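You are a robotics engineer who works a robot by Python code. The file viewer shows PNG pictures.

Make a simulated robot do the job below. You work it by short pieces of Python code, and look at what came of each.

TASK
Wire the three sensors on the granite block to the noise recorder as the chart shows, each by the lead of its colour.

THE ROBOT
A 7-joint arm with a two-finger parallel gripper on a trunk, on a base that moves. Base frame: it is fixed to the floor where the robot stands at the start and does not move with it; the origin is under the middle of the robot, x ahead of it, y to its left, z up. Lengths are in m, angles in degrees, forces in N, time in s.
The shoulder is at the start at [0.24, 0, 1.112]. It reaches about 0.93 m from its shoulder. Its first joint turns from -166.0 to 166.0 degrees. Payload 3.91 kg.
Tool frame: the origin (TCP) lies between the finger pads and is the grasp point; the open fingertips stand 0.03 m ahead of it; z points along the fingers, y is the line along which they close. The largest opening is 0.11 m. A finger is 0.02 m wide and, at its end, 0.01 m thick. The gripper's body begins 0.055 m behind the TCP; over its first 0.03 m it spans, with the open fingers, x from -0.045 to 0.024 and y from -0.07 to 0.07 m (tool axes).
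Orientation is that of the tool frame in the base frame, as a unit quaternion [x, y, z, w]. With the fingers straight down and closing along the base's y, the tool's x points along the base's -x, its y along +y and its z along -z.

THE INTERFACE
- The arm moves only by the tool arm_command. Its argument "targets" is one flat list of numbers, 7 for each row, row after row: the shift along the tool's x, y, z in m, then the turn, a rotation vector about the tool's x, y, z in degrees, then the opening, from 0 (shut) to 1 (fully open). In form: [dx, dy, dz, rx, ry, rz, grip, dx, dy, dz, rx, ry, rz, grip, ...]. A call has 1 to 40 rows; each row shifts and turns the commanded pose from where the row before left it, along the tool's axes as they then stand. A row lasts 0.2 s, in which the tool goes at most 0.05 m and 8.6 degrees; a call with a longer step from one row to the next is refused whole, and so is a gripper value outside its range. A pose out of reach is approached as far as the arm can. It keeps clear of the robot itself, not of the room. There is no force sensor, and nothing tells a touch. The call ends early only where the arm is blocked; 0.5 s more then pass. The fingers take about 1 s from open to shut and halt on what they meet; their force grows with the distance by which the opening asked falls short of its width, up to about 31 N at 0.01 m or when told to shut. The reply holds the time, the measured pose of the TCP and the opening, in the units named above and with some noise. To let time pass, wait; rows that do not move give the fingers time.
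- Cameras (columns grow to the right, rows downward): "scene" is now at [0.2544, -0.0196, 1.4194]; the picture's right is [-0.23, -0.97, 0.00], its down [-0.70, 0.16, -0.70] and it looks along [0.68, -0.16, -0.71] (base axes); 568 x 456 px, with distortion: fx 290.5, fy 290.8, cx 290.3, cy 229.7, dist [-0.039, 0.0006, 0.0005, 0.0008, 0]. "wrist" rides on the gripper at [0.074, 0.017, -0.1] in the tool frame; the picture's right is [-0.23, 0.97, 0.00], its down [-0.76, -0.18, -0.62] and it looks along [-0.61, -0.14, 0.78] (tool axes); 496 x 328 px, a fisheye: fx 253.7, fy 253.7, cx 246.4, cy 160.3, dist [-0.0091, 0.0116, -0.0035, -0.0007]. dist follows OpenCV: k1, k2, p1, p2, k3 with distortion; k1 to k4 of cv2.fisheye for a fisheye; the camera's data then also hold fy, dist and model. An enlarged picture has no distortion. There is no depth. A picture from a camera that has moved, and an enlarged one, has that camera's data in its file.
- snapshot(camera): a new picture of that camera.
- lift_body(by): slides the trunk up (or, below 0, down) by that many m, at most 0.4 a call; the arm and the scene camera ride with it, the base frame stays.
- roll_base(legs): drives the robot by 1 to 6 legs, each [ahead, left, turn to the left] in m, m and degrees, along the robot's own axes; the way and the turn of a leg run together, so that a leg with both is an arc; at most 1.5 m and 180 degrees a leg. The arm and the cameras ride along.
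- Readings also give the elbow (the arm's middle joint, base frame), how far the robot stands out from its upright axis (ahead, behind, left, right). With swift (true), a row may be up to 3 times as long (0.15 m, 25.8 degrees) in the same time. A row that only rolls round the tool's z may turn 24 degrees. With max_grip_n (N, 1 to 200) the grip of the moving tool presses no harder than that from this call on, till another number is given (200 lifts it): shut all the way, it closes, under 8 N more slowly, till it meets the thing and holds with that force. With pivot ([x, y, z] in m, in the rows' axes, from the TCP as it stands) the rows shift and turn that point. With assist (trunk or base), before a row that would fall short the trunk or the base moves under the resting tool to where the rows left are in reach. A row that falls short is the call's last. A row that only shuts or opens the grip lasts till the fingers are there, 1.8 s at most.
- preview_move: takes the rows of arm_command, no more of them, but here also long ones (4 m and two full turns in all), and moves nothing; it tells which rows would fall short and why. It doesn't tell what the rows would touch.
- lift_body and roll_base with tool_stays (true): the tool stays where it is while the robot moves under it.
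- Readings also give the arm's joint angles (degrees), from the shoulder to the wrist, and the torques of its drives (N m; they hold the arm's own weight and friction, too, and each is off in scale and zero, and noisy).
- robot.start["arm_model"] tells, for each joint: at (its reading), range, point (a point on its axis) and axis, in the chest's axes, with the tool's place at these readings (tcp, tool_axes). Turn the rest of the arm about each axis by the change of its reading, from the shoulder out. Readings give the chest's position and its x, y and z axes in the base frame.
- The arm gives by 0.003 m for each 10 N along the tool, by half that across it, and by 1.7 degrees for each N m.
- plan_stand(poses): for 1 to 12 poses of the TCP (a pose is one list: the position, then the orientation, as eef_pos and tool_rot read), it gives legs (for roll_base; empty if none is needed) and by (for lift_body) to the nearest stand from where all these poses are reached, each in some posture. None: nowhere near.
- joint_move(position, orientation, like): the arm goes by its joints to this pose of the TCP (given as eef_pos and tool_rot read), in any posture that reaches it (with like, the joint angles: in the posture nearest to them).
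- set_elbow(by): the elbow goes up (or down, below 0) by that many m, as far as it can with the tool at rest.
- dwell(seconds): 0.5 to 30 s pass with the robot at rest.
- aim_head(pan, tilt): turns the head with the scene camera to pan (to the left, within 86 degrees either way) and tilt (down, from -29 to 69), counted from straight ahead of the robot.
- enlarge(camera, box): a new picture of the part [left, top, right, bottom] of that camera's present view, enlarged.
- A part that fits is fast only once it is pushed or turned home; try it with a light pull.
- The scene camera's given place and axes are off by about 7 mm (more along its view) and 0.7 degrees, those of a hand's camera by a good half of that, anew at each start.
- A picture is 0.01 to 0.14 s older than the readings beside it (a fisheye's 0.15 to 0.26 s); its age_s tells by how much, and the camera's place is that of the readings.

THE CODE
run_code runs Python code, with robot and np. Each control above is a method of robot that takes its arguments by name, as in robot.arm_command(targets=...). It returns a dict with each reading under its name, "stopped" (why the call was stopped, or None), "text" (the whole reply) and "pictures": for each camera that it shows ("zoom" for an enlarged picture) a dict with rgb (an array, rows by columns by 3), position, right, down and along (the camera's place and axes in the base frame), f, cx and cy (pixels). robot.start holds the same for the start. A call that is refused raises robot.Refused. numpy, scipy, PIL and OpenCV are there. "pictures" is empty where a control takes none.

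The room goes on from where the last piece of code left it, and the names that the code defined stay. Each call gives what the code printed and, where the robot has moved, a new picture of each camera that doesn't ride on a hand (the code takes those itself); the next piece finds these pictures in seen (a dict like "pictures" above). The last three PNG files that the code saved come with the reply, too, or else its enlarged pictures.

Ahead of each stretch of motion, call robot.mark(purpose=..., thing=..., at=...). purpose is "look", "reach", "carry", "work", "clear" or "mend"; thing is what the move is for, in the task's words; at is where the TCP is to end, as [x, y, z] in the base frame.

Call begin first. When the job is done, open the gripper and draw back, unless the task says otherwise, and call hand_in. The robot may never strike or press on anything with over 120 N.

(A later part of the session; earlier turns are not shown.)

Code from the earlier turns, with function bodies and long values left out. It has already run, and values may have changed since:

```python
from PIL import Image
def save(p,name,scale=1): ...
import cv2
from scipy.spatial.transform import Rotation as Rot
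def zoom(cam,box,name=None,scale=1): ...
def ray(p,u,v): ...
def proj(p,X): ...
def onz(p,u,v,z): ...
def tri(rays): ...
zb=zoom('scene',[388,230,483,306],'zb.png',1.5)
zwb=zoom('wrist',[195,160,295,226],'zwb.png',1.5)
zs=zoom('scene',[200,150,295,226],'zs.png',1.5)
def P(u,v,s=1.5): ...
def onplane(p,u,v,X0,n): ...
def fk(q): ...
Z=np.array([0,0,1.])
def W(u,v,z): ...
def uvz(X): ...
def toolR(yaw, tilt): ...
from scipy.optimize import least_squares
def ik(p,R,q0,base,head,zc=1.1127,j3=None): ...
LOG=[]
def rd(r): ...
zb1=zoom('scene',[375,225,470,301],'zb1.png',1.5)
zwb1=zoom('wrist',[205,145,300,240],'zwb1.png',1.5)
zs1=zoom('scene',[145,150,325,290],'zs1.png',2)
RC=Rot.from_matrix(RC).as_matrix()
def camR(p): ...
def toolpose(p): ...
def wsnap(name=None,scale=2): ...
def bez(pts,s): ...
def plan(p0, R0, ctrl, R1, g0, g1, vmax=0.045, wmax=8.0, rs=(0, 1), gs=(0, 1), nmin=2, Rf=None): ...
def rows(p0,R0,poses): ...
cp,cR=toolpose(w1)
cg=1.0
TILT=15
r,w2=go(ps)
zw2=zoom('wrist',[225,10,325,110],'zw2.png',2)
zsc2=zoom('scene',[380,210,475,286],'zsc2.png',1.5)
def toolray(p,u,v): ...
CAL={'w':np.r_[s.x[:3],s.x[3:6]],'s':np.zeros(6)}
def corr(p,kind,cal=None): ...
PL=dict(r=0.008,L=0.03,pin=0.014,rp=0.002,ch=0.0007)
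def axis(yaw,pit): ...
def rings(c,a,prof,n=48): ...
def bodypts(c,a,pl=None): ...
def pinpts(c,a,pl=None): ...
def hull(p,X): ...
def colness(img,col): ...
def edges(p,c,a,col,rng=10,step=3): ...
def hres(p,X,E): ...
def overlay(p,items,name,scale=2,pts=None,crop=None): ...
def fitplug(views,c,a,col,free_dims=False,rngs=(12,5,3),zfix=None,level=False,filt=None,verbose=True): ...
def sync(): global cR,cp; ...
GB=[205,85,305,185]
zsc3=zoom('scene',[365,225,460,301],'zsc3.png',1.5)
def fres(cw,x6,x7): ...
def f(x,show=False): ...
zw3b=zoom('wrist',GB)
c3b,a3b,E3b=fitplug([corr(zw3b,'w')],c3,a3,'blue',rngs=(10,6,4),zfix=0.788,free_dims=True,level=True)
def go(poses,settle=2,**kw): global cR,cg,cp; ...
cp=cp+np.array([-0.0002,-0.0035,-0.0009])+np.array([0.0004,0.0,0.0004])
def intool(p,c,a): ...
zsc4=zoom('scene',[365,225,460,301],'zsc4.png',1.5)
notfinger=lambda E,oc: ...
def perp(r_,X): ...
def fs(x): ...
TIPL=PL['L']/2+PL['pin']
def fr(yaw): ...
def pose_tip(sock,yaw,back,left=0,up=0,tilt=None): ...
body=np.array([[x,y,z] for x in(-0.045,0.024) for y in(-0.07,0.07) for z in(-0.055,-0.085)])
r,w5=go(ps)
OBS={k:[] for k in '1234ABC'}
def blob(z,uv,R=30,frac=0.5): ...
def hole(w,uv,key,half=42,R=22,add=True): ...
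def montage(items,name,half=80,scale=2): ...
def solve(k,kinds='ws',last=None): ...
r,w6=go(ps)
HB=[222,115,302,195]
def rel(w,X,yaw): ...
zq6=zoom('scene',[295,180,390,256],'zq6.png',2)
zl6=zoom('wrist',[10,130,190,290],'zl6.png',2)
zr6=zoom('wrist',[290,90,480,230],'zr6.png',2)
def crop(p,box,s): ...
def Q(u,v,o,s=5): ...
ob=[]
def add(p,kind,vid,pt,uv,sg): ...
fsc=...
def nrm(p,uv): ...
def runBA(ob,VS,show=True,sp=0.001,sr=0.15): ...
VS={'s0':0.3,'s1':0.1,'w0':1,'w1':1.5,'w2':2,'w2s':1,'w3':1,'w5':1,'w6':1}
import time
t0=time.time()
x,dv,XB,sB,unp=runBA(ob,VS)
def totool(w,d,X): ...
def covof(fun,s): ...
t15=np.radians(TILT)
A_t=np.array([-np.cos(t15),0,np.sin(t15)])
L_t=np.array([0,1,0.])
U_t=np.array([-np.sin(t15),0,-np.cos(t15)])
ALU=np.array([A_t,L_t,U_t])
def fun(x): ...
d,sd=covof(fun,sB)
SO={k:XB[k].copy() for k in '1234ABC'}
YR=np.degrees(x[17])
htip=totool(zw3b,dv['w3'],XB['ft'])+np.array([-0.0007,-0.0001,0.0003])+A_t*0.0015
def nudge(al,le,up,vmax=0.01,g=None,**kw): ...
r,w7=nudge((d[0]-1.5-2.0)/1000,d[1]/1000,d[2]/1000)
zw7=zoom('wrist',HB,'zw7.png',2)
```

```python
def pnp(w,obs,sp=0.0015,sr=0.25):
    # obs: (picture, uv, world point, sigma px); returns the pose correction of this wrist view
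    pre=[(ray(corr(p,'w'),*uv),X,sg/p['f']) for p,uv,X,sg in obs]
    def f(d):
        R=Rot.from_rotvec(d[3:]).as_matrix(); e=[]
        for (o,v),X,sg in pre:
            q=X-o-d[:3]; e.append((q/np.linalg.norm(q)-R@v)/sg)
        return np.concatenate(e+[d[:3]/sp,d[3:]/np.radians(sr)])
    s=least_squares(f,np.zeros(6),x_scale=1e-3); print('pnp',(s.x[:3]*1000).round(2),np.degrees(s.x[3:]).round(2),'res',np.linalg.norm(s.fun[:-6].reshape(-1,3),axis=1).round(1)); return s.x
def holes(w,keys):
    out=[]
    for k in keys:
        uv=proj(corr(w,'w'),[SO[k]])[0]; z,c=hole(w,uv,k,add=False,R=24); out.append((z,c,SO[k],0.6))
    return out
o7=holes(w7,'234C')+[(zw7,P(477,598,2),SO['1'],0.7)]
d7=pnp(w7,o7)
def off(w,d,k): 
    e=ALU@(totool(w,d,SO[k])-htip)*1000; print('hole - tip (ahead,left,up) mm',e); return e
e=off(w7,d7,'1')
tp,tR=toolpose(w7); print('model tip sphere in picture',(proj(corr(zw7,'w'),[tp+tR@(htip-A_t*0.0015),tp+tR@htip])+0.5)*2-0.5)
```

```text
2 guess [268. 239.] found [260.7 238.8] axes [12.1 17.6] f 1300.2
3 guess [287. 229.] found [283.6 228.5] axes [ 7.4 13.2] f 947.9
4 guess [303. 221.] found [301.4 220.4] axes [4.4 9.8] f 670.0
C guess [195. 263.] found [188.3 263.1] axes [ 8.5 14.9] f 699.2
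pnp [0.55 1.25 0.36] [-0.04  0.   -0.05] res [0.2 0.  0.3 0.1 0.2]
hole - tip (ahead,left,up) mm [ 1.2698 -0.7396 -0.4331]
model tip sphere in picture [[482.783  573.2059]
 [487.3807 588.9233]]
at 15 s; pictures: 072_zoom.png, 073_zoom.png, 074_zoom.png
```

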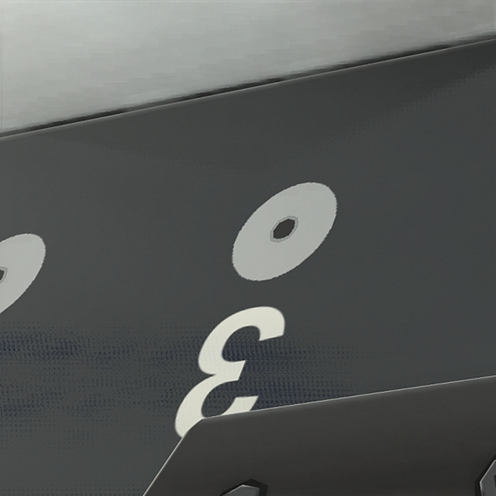

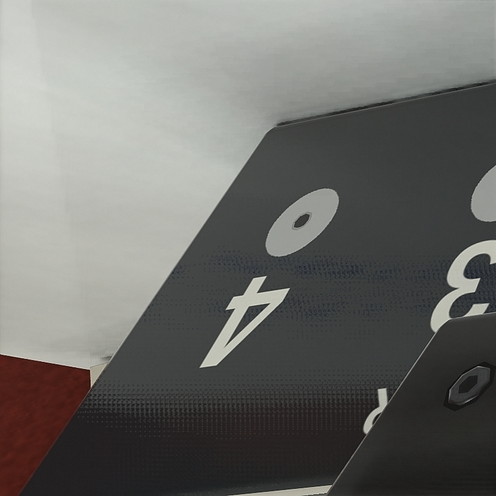

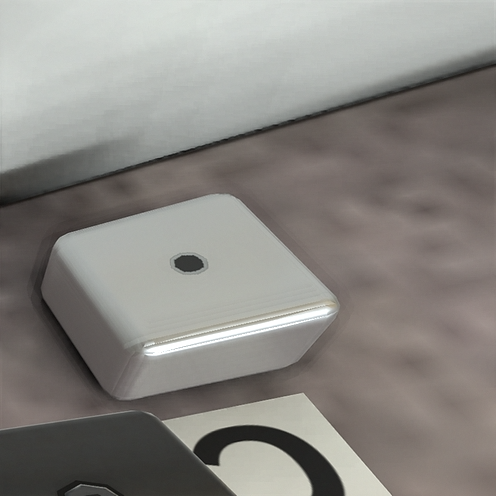

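```python
def push(e,extra=1.5,n=4):
    A=cR@ALU.T; p=cp+A@np.array([0.0,e[1],e[2]])/1000; tot=(e[0]+PL['pin']*1000+extra)/1000
    return go([(p+A[:,0]*min(0.001,max(e[0],0)/1000),cR,0.0)]+[(p+A[:,0]*tot*(i+1)/n,cR,0.0) for i in range(n)])
robot.mark(purpose='work',thing='blue plug into CH 1',at=[float(v) for v in cp+cR@A_t*0.015])
r,w8=push(e)
zw8=zoom('wrist',HB,'zw8.png',2)
d8=pnp(w8,holes(w8,'234C'),sr=0.5); e8=off(w8,d8,'1')
```

```text
stopped None t 16.4 grip 0.0128 q [-29.0, 100.1, 109.0, 95.0, 93.8, 62.2, 121.8] elbow [0.7879, 0.1037, 1.1619] trunk [-0.627, 0.055]
torq [-0.25, 20.92, -11.29, -6.21, 2.78, -2.33, 0.17]
cmd [ 0.9221 -0.2535  0.851 ] cam err uvz mm [-4.7684  0.1741 -0.6856] read err [-5.7988 -0.5731 -1.4367] rot err [0.1418 0.6176 0.2466]
2 guess [268. 243.] found [265.4 242.9] axes [12.1 18.4] f 1282.9
3 guess [288. 233.] found [288. 233.] axes [ 7.2 13.5] f 916.3
4 guess [304. 224.] found [305.8 224.2] axes [ 4.1 10. ] f 635.5
C guess [192. 271.] found [190.7 269.8] axes [ 8.2 15. ] f 654.1
pnp [0.41 0.71 0.08] [-0.05  0.01 -0.14] res [0.2 0.1 0.3 0.1]
hole - tip (ahead,left,up) mm [-9.9678  0.1695 -0.6104]
at 17 s; pictures: scene, zw8.png
```

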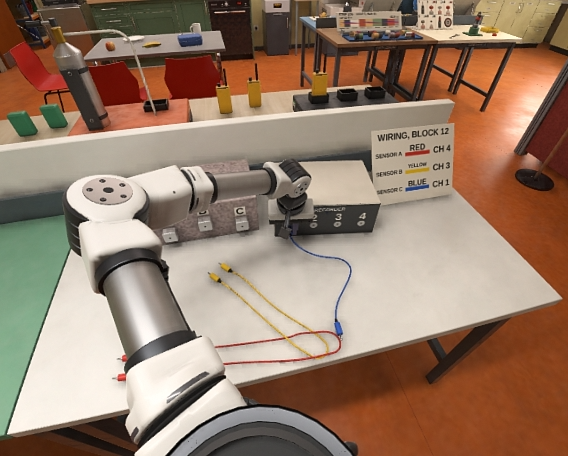

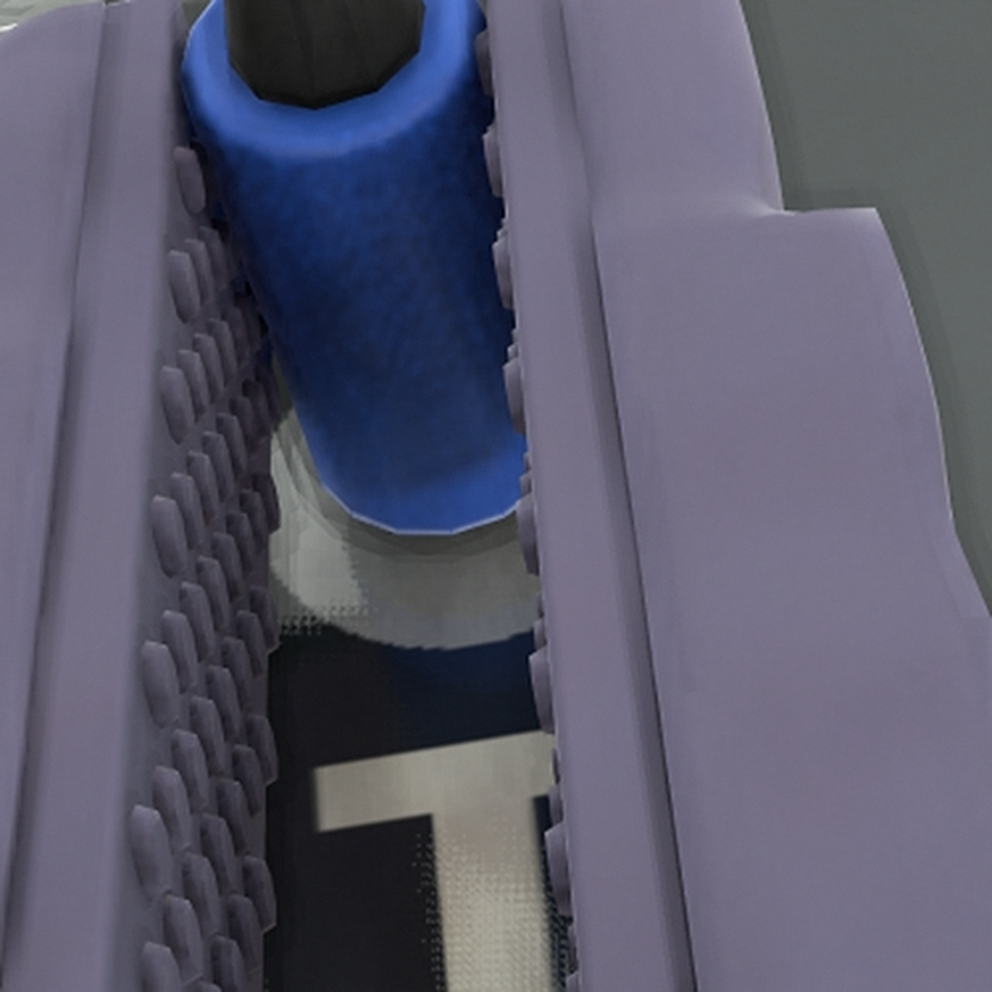

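```python
def force(r,r0):
    q=np.array(r['joint angles']); t0,R0,_=fk(q); X=t0+R0@htip; J=[]
    for i in range(7):
        dq=q.copy();dq[i]+=0.01; t,R,_=fk(dq); J.append((t+R@htip-X)/np.radians(0.01))
    dt=np.array(r['joint torques'])-np.array(r0['joint torques']); wgt=np.array([.5,.3,.5,1,2,2,2])
    F=np.linalg.lstsq(np.array(J)*wgt[:,None],dt*wgt,rcond=None)[0]; F=ALU@(R0.T@F); print('push force (ahead,left,up) N',F.round(1)); return F
rfree=LOG[-2]; force(LOG[-1],rfree)
r,w9=nudge(0.0035,0,0,vmax=0.003); force(r,rfree)
zw9=zoom('wrist',HB,'zw9.png',2)
d9=pnp(w9,holes(w9,'234C'),sr=0.5); e9=off(w9,d9,'1')
```

```text
push force (ahead,left,up) N [14.7 -2.4 -1.9]
stopped None t 17.7 grip 0.0128 q [-28.7, 99.9, 109.0, 94.1, 93.6, 62.2, 122.4] elbow [0.7887, 0.1017, 1.162] trunk [-0.627, 0.055]
torq [0.01, 20.67, -11.48, -5.99, 2.58, -2.3, 0.15]
cmd [ 0.9251 -0.2552  0.851 ] cam err uvz mm [-4.527   0.0982  0.0939] read err [-4.8499  0.1713 -1.0367] rot err [0.0991 0.5173 0.1799]
push force (ahead,left,up) N [13.9 -2.5 -1.6]
2 guess [268. 245.] found [262.  248.4] axes [12.1 18.7] f 1279.5
3 guess [288. 235.] found [283.9 237.4] axes [ 7.1 13.7] f 908.5
4 guess [305. 226.] found [302.5 227.7] axes [ 4.1 10.1] f 627.2
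C guess [191. 274.] found [192.5 274.6] axes [ 8.  15.1] f 637.6
pnp [ 0.86  0.44 -0.63] [-0.01  0.06 -0.1 ] res [0.2 0.1 0.3 0.2]
hole - tip (ahead,left,up) mm [-14.1784   0.1357  -0.6261]
at 18 s; pictures: scene, zw9.png
```

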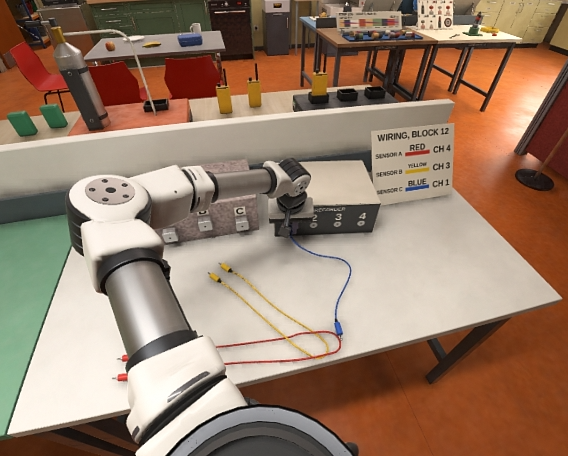

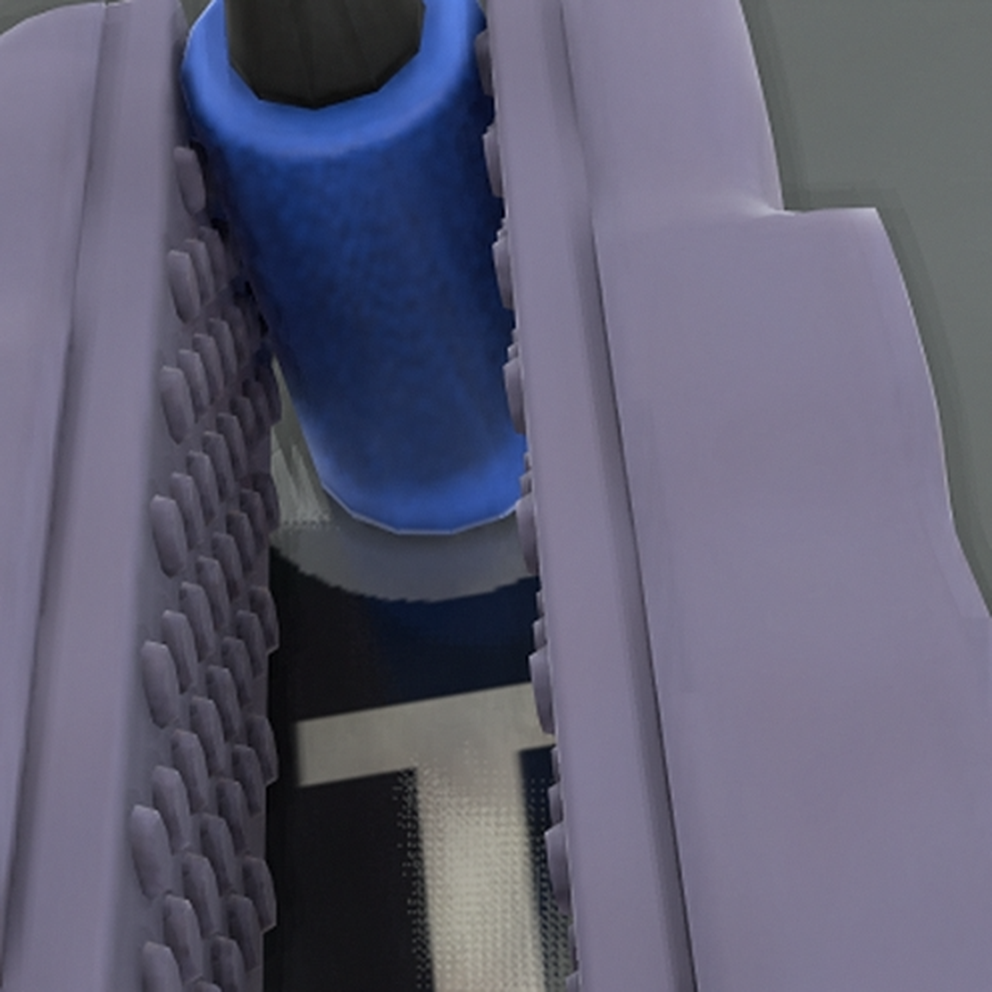

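```python
r,w10=nudge(0.0015,0,0,vmax=0.003); force(r,rfree)
d10=pnp(w10,holes(w10,'234C'),sr=0.5); e10=off(w10,d10,'1')
r,w11=nudge(-0.0070,0,0,vmax=0.004); force(r,rfree)
d11=pnp(w11,holes(w11,'234C'),sr=0.5); e11=off(w11,d11,'1')
zw11=zoom('wrist',HB,'zw11.png',2)
zsc=zoom('scene',[260,270,400,382],'zsc.png',2)
```

```text
stopped None t 18.6 grip 0.0128 q [-28.5, 99.9, 109.0, 93.8, 93.3, 62.4, 122.7] elbow [0.7907, 0.1012, 1.1603] trunk [-0.627, 0.055]
torq [0.15, 21.81, -12.35, -8.03, 3.74, -3.4, 0.19]
cmd [ 0.9264 -0.256   0.851 ] cam err uvz mm [-5.3355  0.4823 -0.6025] read err [-6.1996  0.3721 -0.9367] rot err [0.1858 0.7459 0.1652]
push force (ahead,left,up) N [21.6 -3.6 -2.8]
2 guess [268. 245.] found [266.6 245.5] axes [12.  18.7] f 1274.4
3 guess [289. 235.] found [288.6 235.6] axes [ 7.1 13.7] f 903.4
4 guess [304. 226.] found [304.8 226.8] axes [ 4.1 10.1] f 628.0
C guess [190. 274.] found [188.9 272.7] axes [ 8. 15.] f 634.2
pnp [0.21 0.45 0.08] [ 0.02 -0.02 -0.11] res [0.2 0.1 0.2 0.2]
hole - tip (ahead,left,up) mm [-14.2417   0.1332  -0.6396]
stopped None t 19.5 grip 0.0128 q [-29.0, 100.1, 109.0, 94.8, 94.2, 61.7, 121.8] elbow [0.7886, 0.1046, 1.161] trunk [-0.627, 0.055]
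torq [-0.36, 19.46, -9.82, -2.64, 0.52, -0.36, 0.15]
cmd [ 0.9203 -0.2526  0.851 ] cam err uvz mm [ 0.7413 -0.9814  0.4609] read err [ 0.4055 -0.6364 -1.3367] rot err [-0.2502  0.1515  0.1122]
push force (ahead,left,up) N [ 0.4 -0.3  1. ]
2 guess [267. 245.] found [258.6 253.8] axes [12.2 18.7] f 1281.2
3 guess [288. 236.] found [281.2 242.3] axes [ 7.3 13.7] f 912.9
4 guess [305. 227.] found [300.3 231.4] axes [ 4.2 10.2] f 631.7
C guess [191. 275.] found [192.7 277.4] axes [ 8.1 15.1] f 635.9
pnp [ 1.08  0.63 -1.07] [ 0.07  0.12 -0.12] res [0.2 0.3 0.2 0.1]
hole - tip (ahead,left,up) mm [-14.2187   0.0558  -0.5669]
at 20 s; pictures: scene, zw11.png, zsc.png
```

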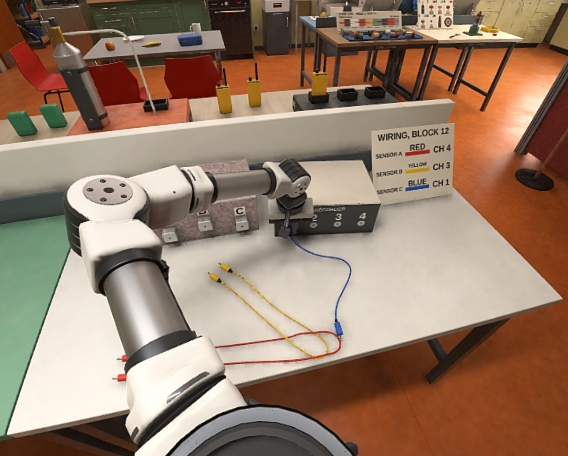

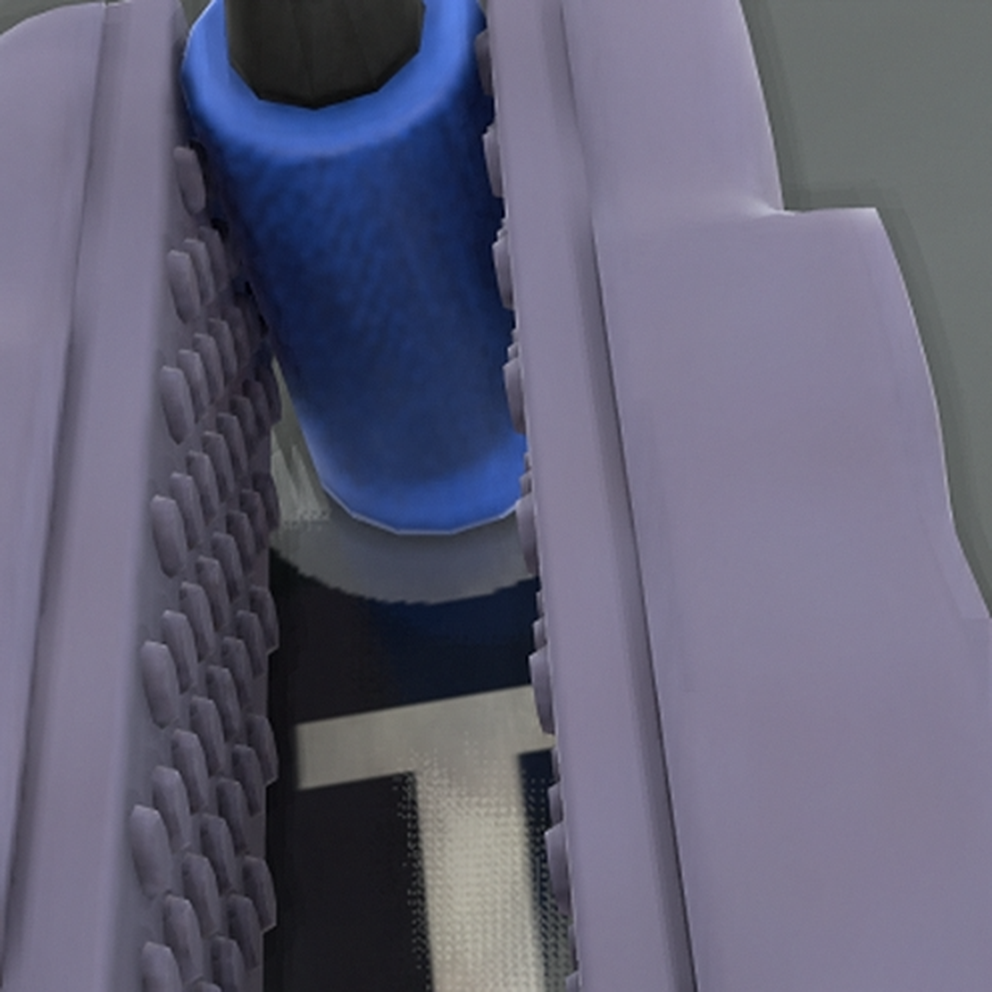

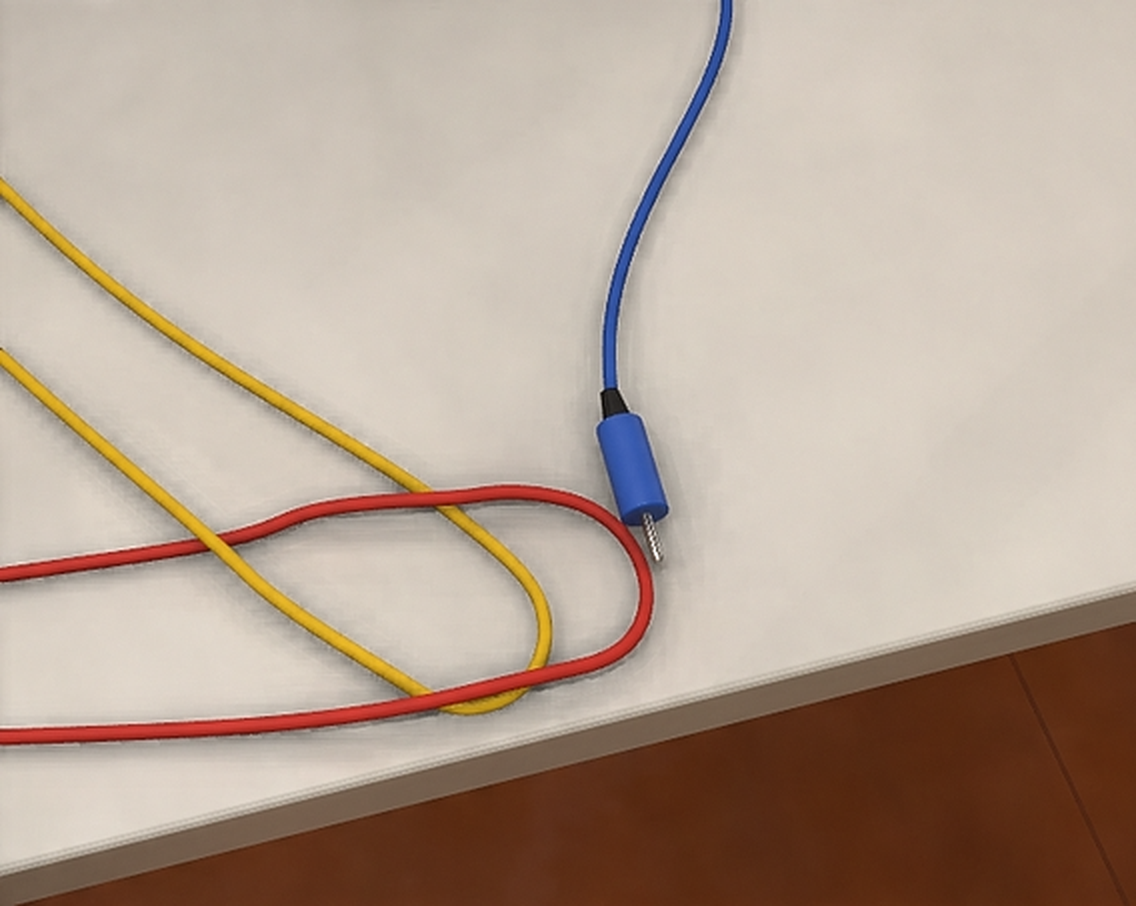

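```python
PL['pin']=0.014; TIPL=0.028
ZP=0.7876
q=corr(zsc,'s'); tip=onz(q,*P(659,561,2),ZP); boot=onz(q,*P(611,391,2),ZP); a=(tip-boot)/np.linalg.norm(tip-boot); print(tip,boot,np.linalg.norm(tip-boot),np.degrees(np.arctan2(a[1],a[0])))
cb,ab,Eb=fitplug([q],tip-a*TIPL,a,'blue',rngs=(6,3),zfix=ZP,level=True); print(uvz(cb))
l=np.cross(Z,ab)
for uv in [(520,493),(560,498),(590,510),(615,527),(635,552),(646,590)]:
    X=onz(q,*P(*uv,2),ZP-0.003)-cb; print('red cord (along,left) mm',round(X@ab*1000,1),round(X@l*1000,1))
def yawR(y0,y1,t0=None,t1=None):
    t0=TILT if t0 is None else t0; t1=TILT if t1 is None else t1
    return lambda s: toolR(y0+(y1-y0)*s,t0+(t1-t0)*s)
def grasp_pose(c,a,back=0.004):
    yaw=np.degrees(np.arctan2(a[1],a[0])); R=toolR(yaw,TILT); return np.r_[c[:2],ZP]-axis(np.radians(yaw),0)*back-0.0262*R[:,2],R,yaw
pg,Rg,yb=grasp_pose(cb,ab); yb%=360; print(yb)
a,l=fr(YR); pre=pg+Z*0.05
ps=plan(cp,cR,[cp+Z*0.07-a*0.015,cp+Z*0.09-a*0.10,pre+Z*0.07,pre],Rg,0.24,0.24,rs=(0.13,0.95),Rf=yawR(YR,yb),wmax=8.3)
print(len(ps),robot.preview_move(targets=rows(cp,cR,ps))['text'])
print([(round(float(((SO['1']-(p+body@R.T))@a).min()),3),round(float((p+body@R.T)[:,2].min()),3)) for p,R,g in ps[:10]])
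print(ik(pg,Rg,np.array([-20,90,110,110,100,100,-70.]),np.array([0.206,0.154,0]),-19.06,j3=110))
```

```text
[ 0.6102 -0.1935  0.7876] [ 0.6573 -0.2141  0.7876] 0.051382871681715764 156.36157440445254
c [ 0.6354 -0.204   0.7876] yaw,pitch [156.97  -0.  ] r,L [ 6.75 28.  ] n [47] med 0.28
[0.6672 0.0128 0.7876]
red cord (along,left) mm 0.6 -32.6
red cord (along,left) mm 3.9 -21.7
red cord (along,left) mm 8.7 -14.2
red cord (along,left) mm 14.6 -8.6
red cord (along,left) mm 22.5 -5.0
red cord (along,left) mm 33.4 -4.9
156.97011115731883
26 every row is in reach
[(0.003, 0.914), (0.011, 0.932), (0.008, 0.939), (0.008, 0.945), (0.009, 0.95), (0.013, 0.955), (0.018, 0.959), (0.026, 0.963), (0.035, 0.966), (0.047, 0.968)]
(array([-27.375 ,  95.9727, 109.9982, 121.2146,  79.4073,  70.6081,
       -84.3411]), np.float64(1.2116447157190487e-06))
at 20 s; pictures: scene
```

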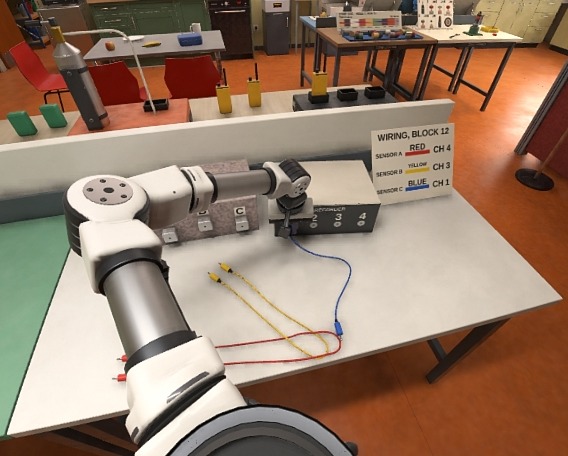

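```python
r,w12=nudge(-0.0012,0,0,vmax=0.004,settle=1); F=force(r,rfree)
d12=pnp(w12,holes(w12,'234C'),sr=0.5); e12=off(w12,d12,'1')
assert e12[0]<-13.7
GO=0.21
robot.mark(purpose='clear',thing='blue plug in CH 1',at=[float(v) for v in cp+Z*0.04])
pg,Rg,yb=grasp_pose(cb,ab,0.006); pre=pg+Z*0.045
ps=plan(cp,cR,[cp+Z*0.07-a*0.015,cp+Z*0.09-a*0.10,pre+Z*0.07,pre],Rg,GO,GO,rs=(0.13,0.95),Rf=yawR(YR,yb),wmax=8.3)
r,w=go([(cp,cR,GO)]+ps[:2],settle=0)
robot.mark(purpose='reach',thing='blue lead, second plug',at=[float(v) for v in pg])
r,w13=go(ps[2:]); save(w13,'w13.png',2)
zw13=zoom('wrist',[190,20,310,140],'zw13.png',2)
zsc=zoom('scene',[245,180,340,256],'zsc.png',2)
```

```text
stopped None t 20.2 grip 0.0128 q [-29.1, 100.1, 109.0, 95.0, 94.4, 61.6, 121.7] elbow [0.7886, 0.1046, 1.161] trunk [-0.627, 0.055]
torq [-0.81, 19.64, -9.75, -1.64, -0.16, 0.45, 0.16]
cmd [ 0.9193 -0.252   0.851 ] cam err uvz mm [ 1.3073 -1.4187 -1.3021] read err [ 1.4923 -0.8793 -1.4367] rot err [-0.3024  0.0169  0.078 ]
push force (ahead,left,up) N [-5.   1.1  3.7]
2 guess [268. 245.] found [257.4 240.6] axes [12.2 18.7] f 1279.5
3 guess [289. 234.] found [282.2 231.5] axes [ 7.2 13.6] f 910.3
4 guess [305. 226.] found [301.3 223.9] axes [ 4.2 10. ] f 628.9
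C guess [190. 273.] found [187.  269.9] axes [ 8.1 15. ] f 632.6
pnp [1.29 0.94 0.01] [-0.11 -0.08 -0.1 ] res [0.2 0.1 0.3 0.2]
hole - tip (ahead,left,up) mm [-14.2225   0.0973  -0.5242]
stopped None t 21.7 grip 0.0227 q [-31.2, 103.9, 106.6, 100.1, 92.6, 64.0, 116.3] elbow [0.7868, 0.1164, 1.1909] trunk [-0.627, 0.055]
torq [-0.19, 17.87, -9.53, -2.97, 0.34, 0.03, 0.15]
cmd [ 0.9036 -0.2445  0.8853] cam err uvz mm [-1.2482 -2.2701 -2.77  ] read err [-1.095  -2.4472 -1.619 ] rot err [-0.4142 -0.0011 -0.2719]
stopped None t 27.1 grip 0.0227 q [-25.5, 108.1, 110.3, 122.4, 68.0, 64.9, -81.0] elbow [0.7839, 0.0806, 1.2138] trunk [-0.627, 0.055]
torq [-0.15, 14.14, -7.48, -1.61, -0.11, 0.01, 0.13]
cmd [ 0.6471 -0.209   0.8579] cam err uvz mm [ 0.7246 -0.5621 -0.3176] read err [ 1.5371 -2.4231 -1.2073] rot err [-0.0552  0.0795 -0.3155]
at 27 s; pictures: scene, w13.png, zw13.png, zsc.png
```

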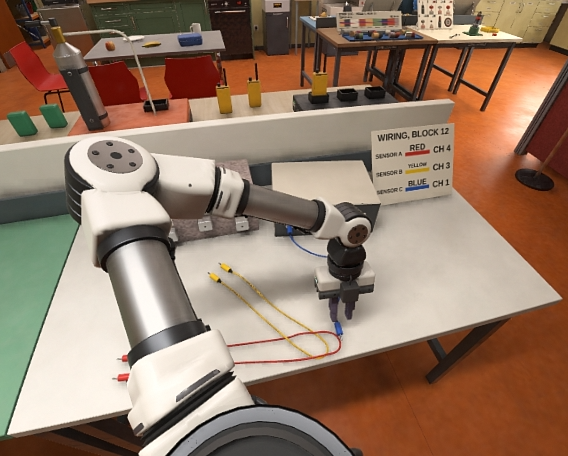

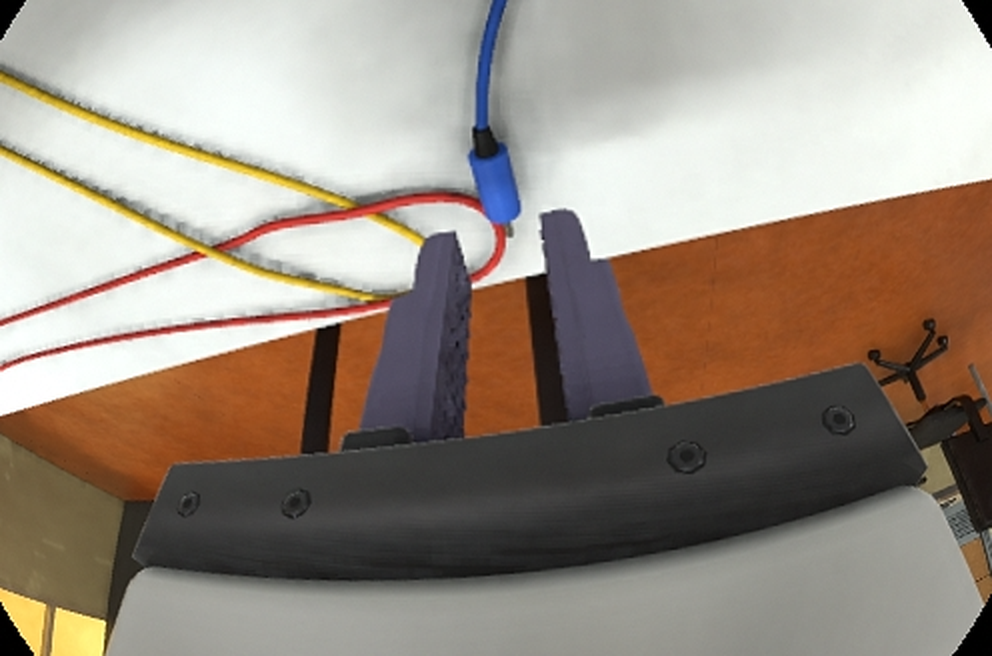

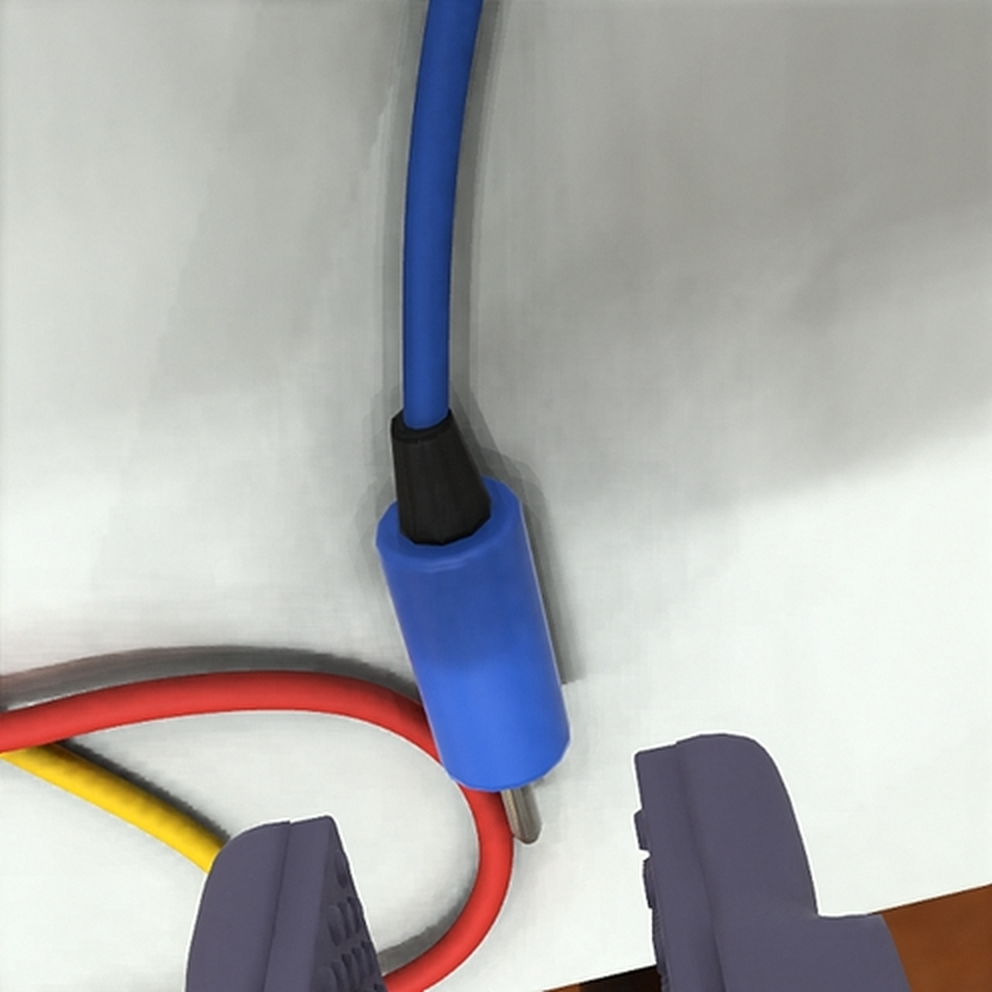

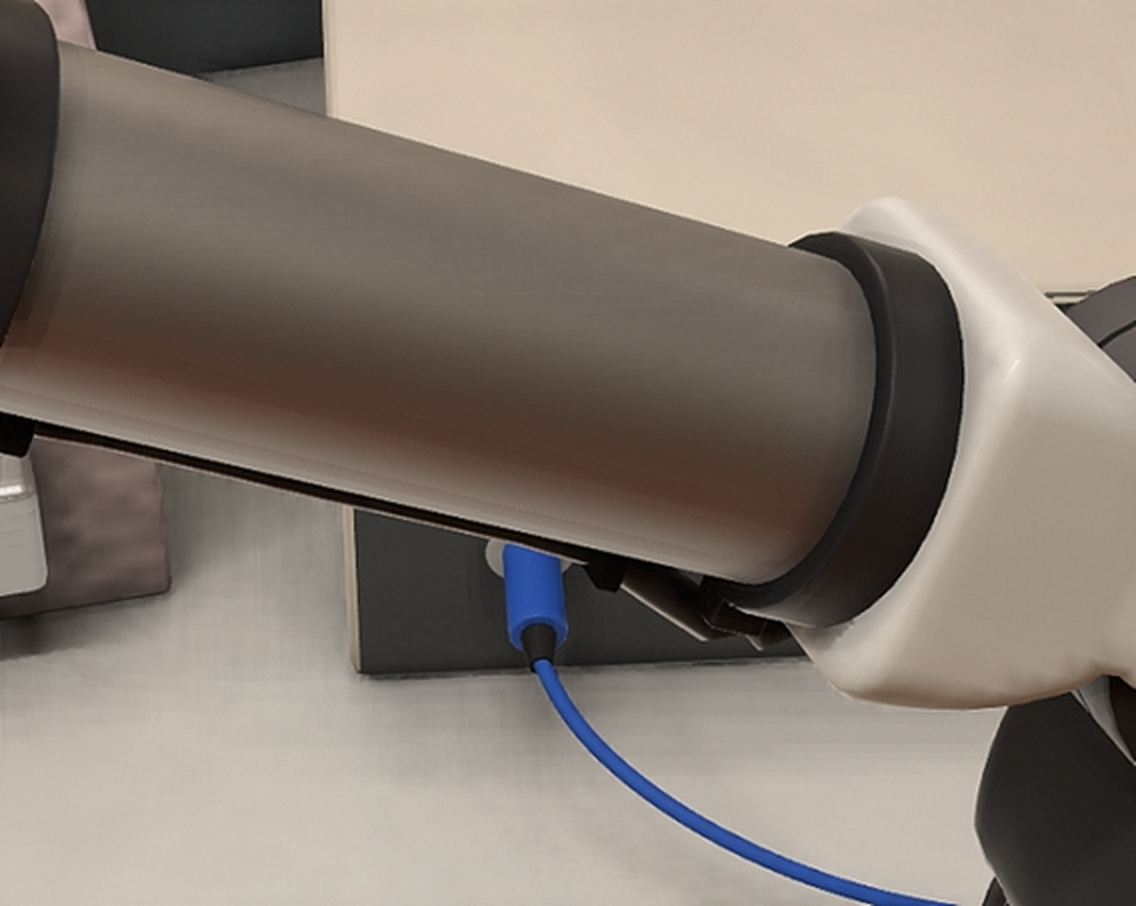

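```python
def look_plug(z,c,a,col,filt=None,rngs=(14,6,3)):
    # plug on the table, measured relative to the hand and carried over to the commanded frame
    v=corr(z,'w'); tp,tR=toolpose(z)
    mz=0.5*(LOG[-1]['eef_pos'][2]+0.001)+0.3*cp[2]+0.2*tp[2]
    c,a,E=fitplug([v],np.r_[c[:2],ZP+tp[2]-mz],a,col,rngs=rngs,zfix=ZP+tp[2]-mz,level=True,filt=filt)
    overlay(v,[bodypts(c,a),pinpts(c,a)],'o.png',2,pts=E[0])
    hc,ha=intool(z,c,a); print('in tool',hc,ha); return hc,ha
hc_,ha_=look_plug(zw13,cb,ab,'blue')
cw=cp+cR@hc_; aw=cR@ha_; pg,Rg,yb=grasp_pose(cw,aw,0.006); print(cw,yb,pg)
```

```text
c [ 0.6344 -0.2027  0.7874] yaw,pitch [156.42   0.  ] r,L [ 6.75 28.  ] n [117] med 0.66
in tool [ 0.0037 -0.0013  0.0716] [-0.9657 -0.0042  0.2597]
[ 0.6339 -0.2019  0.7878] 156.73211903378865 [ 0.6457 -0.207   0.8129]
at 27 s; pictures: o.png
```

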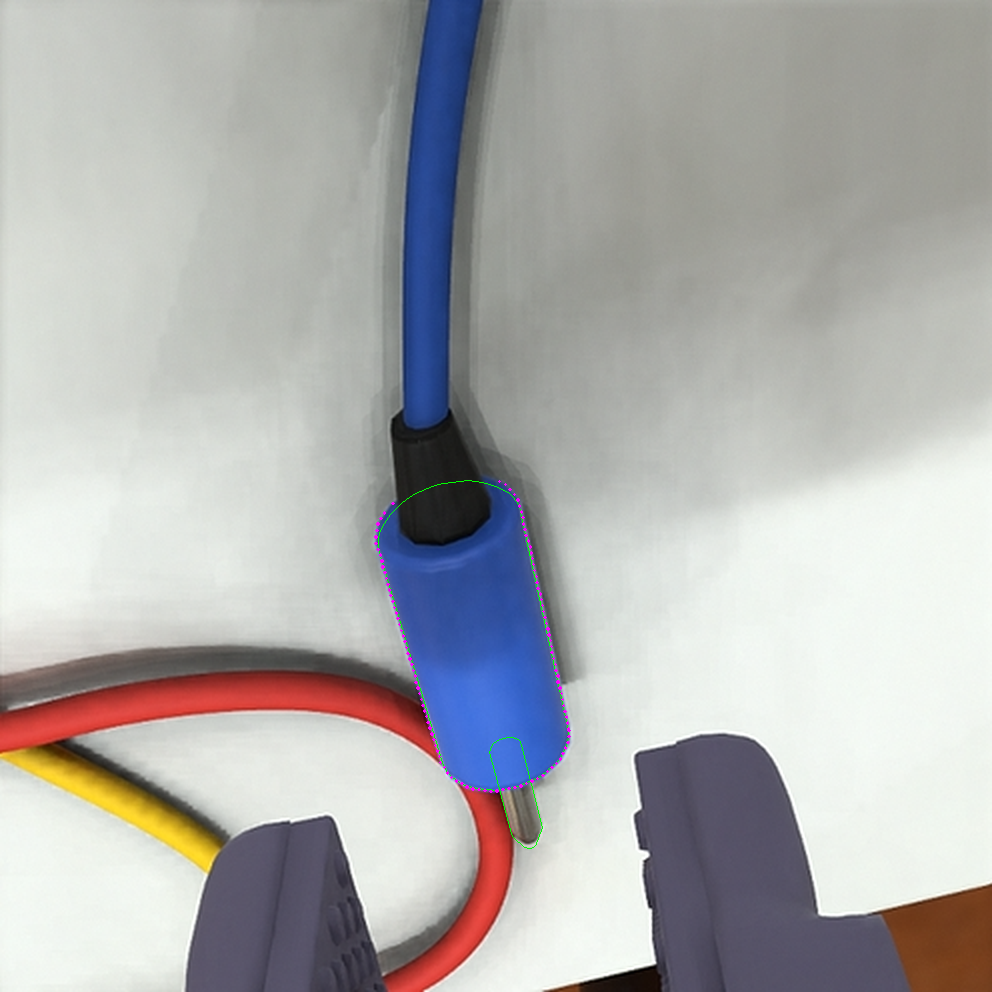

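```python
r,w14=go(plan(cp,cR,[pg+Z*0.025,pg],Rg,cg,cg,vmax=0.022))
zw14=zoom('wrist',GB,'zw14.png',2)
zsc14=zoom('scene',[292,285,387,361]); crop(zsc14,(180,130,400,350),4).save('c.png')
hc_,ha_=look_plug(zw14,cw,aw,'blue',filt=notfinger)
```

```text
stopped None t 28.2 grip 0.0228 q [-23.6, 104.5, 116.0, 121.4, 73.4, 61.5, -82.0] elbow [0.7896, 0.0713, 1.1874] trunk [-0.627, 0.055]
torq [-0.45, 15.36, -7.69, -0.53, -0.2, -0.02, 0.1]
cmd [ 0.6457 -0.207   0.8129] cam err uvz mm [-0.6771  0.0606 -1.2745] read err [-1.     -0.0408 -1.8073] rot err [-0.0355  0.0967 -0.106 ]
c [ 0.633  -0.2037  0.787 ] yaw,pitch [156.59   0.  ] r,L [ 6.75 28.  ] n [82] med 0.25
in tool [-0.0055  0.002   0.027 ] [-0.9656 -0.0006  0.2601]
at 28 s; pictures: scene, zw14.png, c.png, o.png
```

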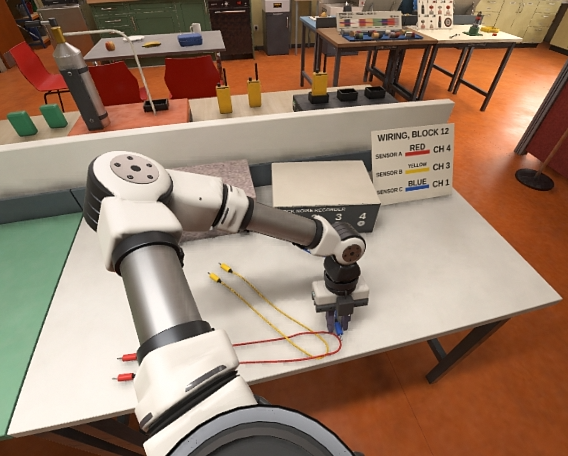

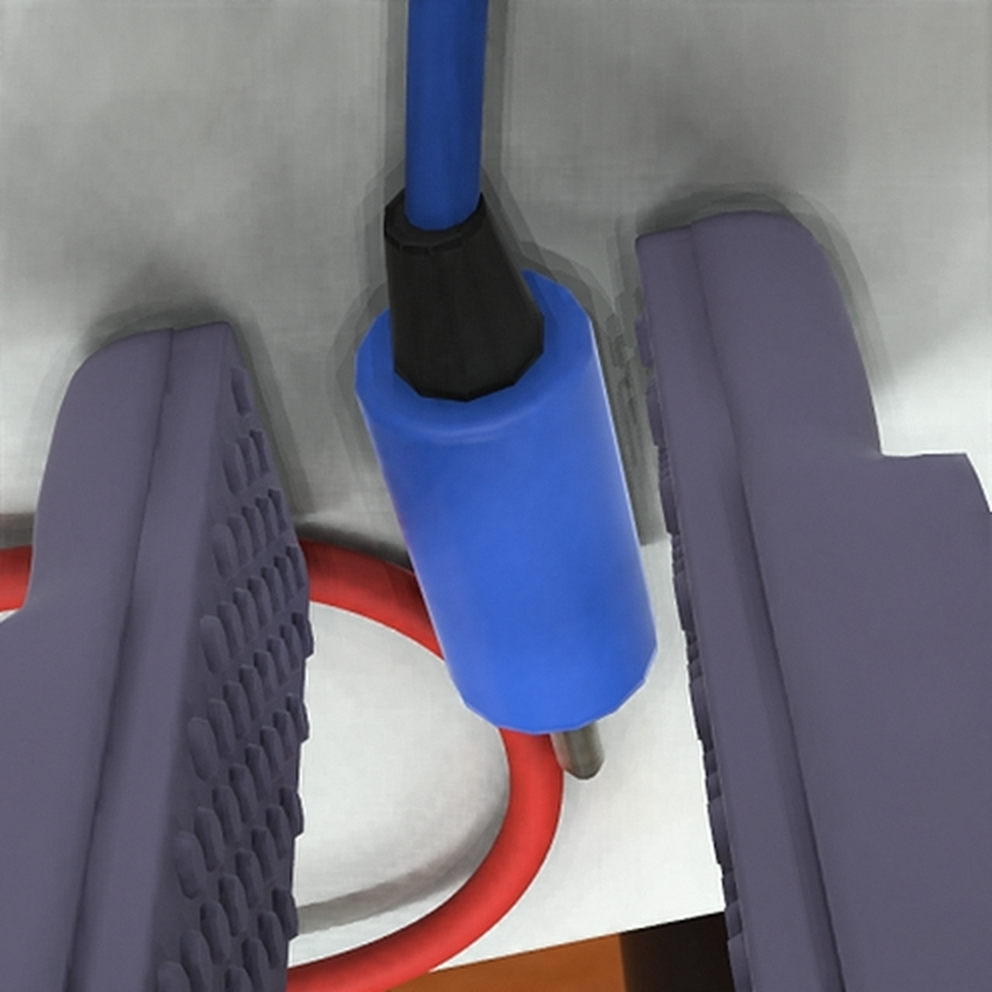

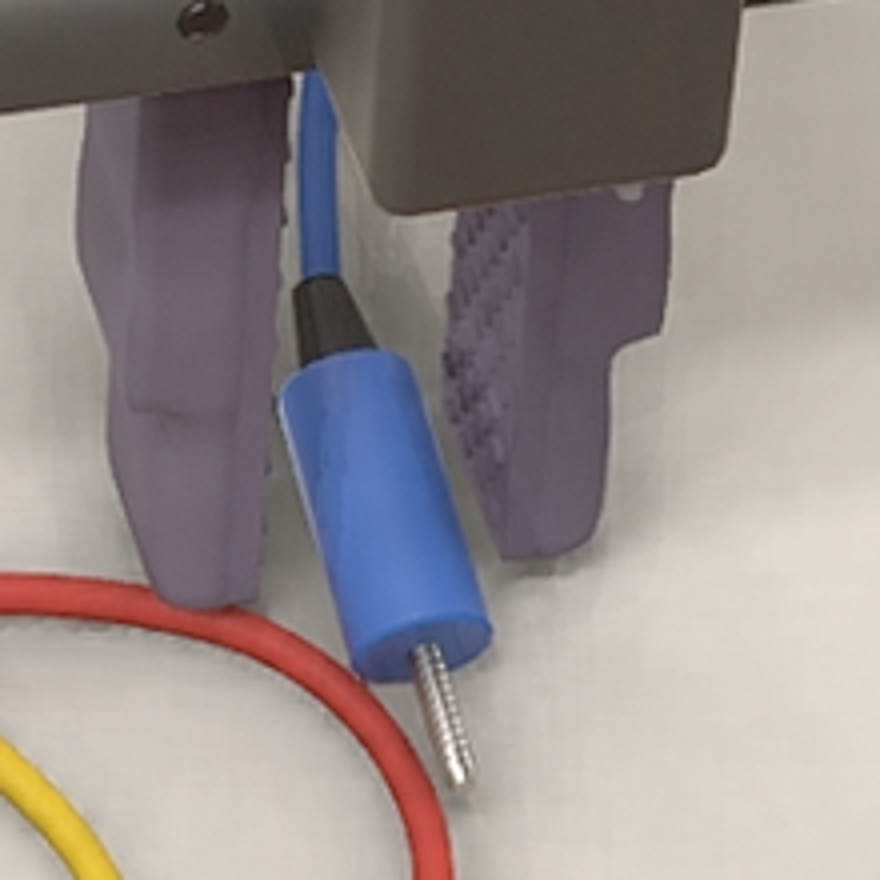

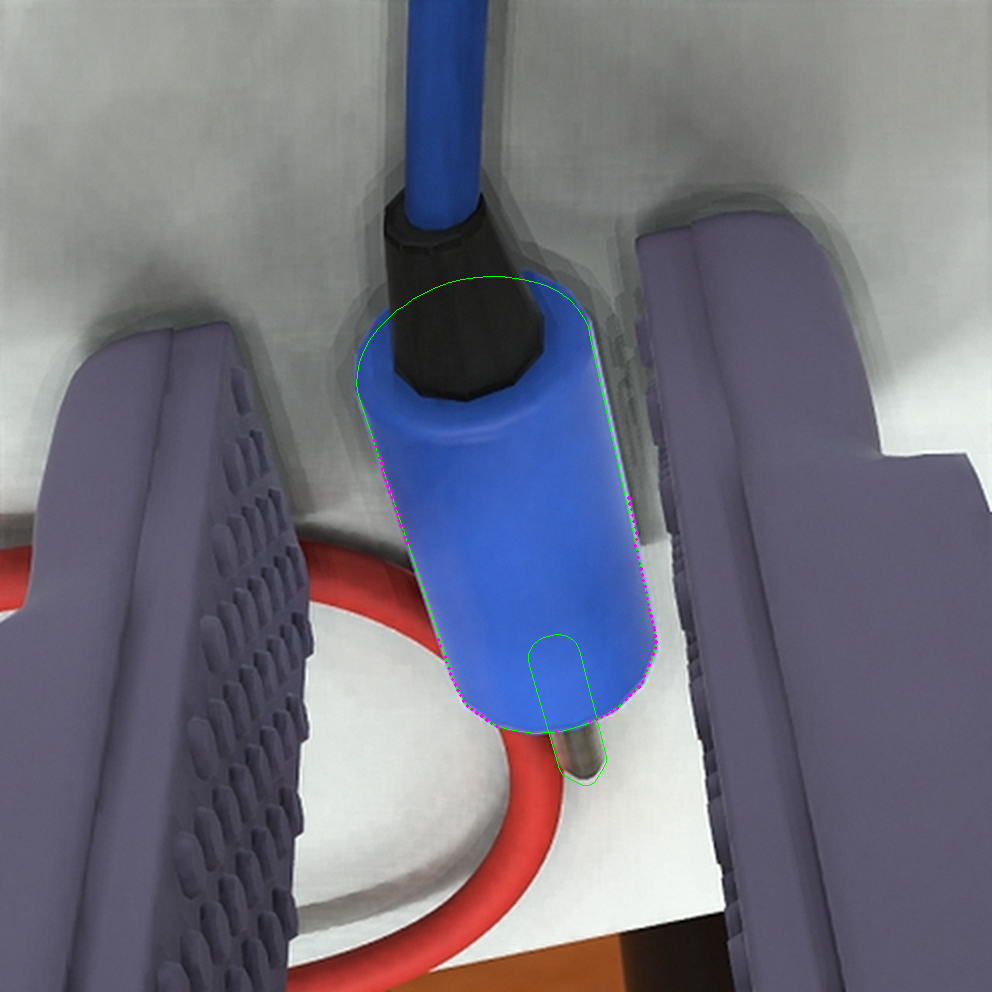

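```python
p_=cp+cR[:,1]*0.0015
r,w15=go([(p_,cR,0.17),(p_,cR,0.0)],settle=1)
zw15=zoom('wrist',GB,'zw15.png',2)
zsc15=zoom('scene',[292,285,387,361]); crop(zsc15,(200,160,380,340),5).save('c.png')
```

```text
stopped None t 29.3 grip 0.0124 q [-23.4, 104.5, 116.0, 121.3, 73.4, 61.5, -82.1] elbow [0.7874, 0.0712, 1.1885] trunk [-0.627, 0.055]
torq [-0.79, 15.05, -7.75, -0.99, -0.27, 0.15, 0.13]
cmd [ 0.6451 -0.2084  0.8129] cam err uvz mm [ 0.0764 -0.1495 -0.645 ] read err [ 0.7405 -0.208  -1.2073] rot err [ 0.0041  0.0216 -0.0545]
at 29 s; pictures: scene, zw15.png, c.png
```

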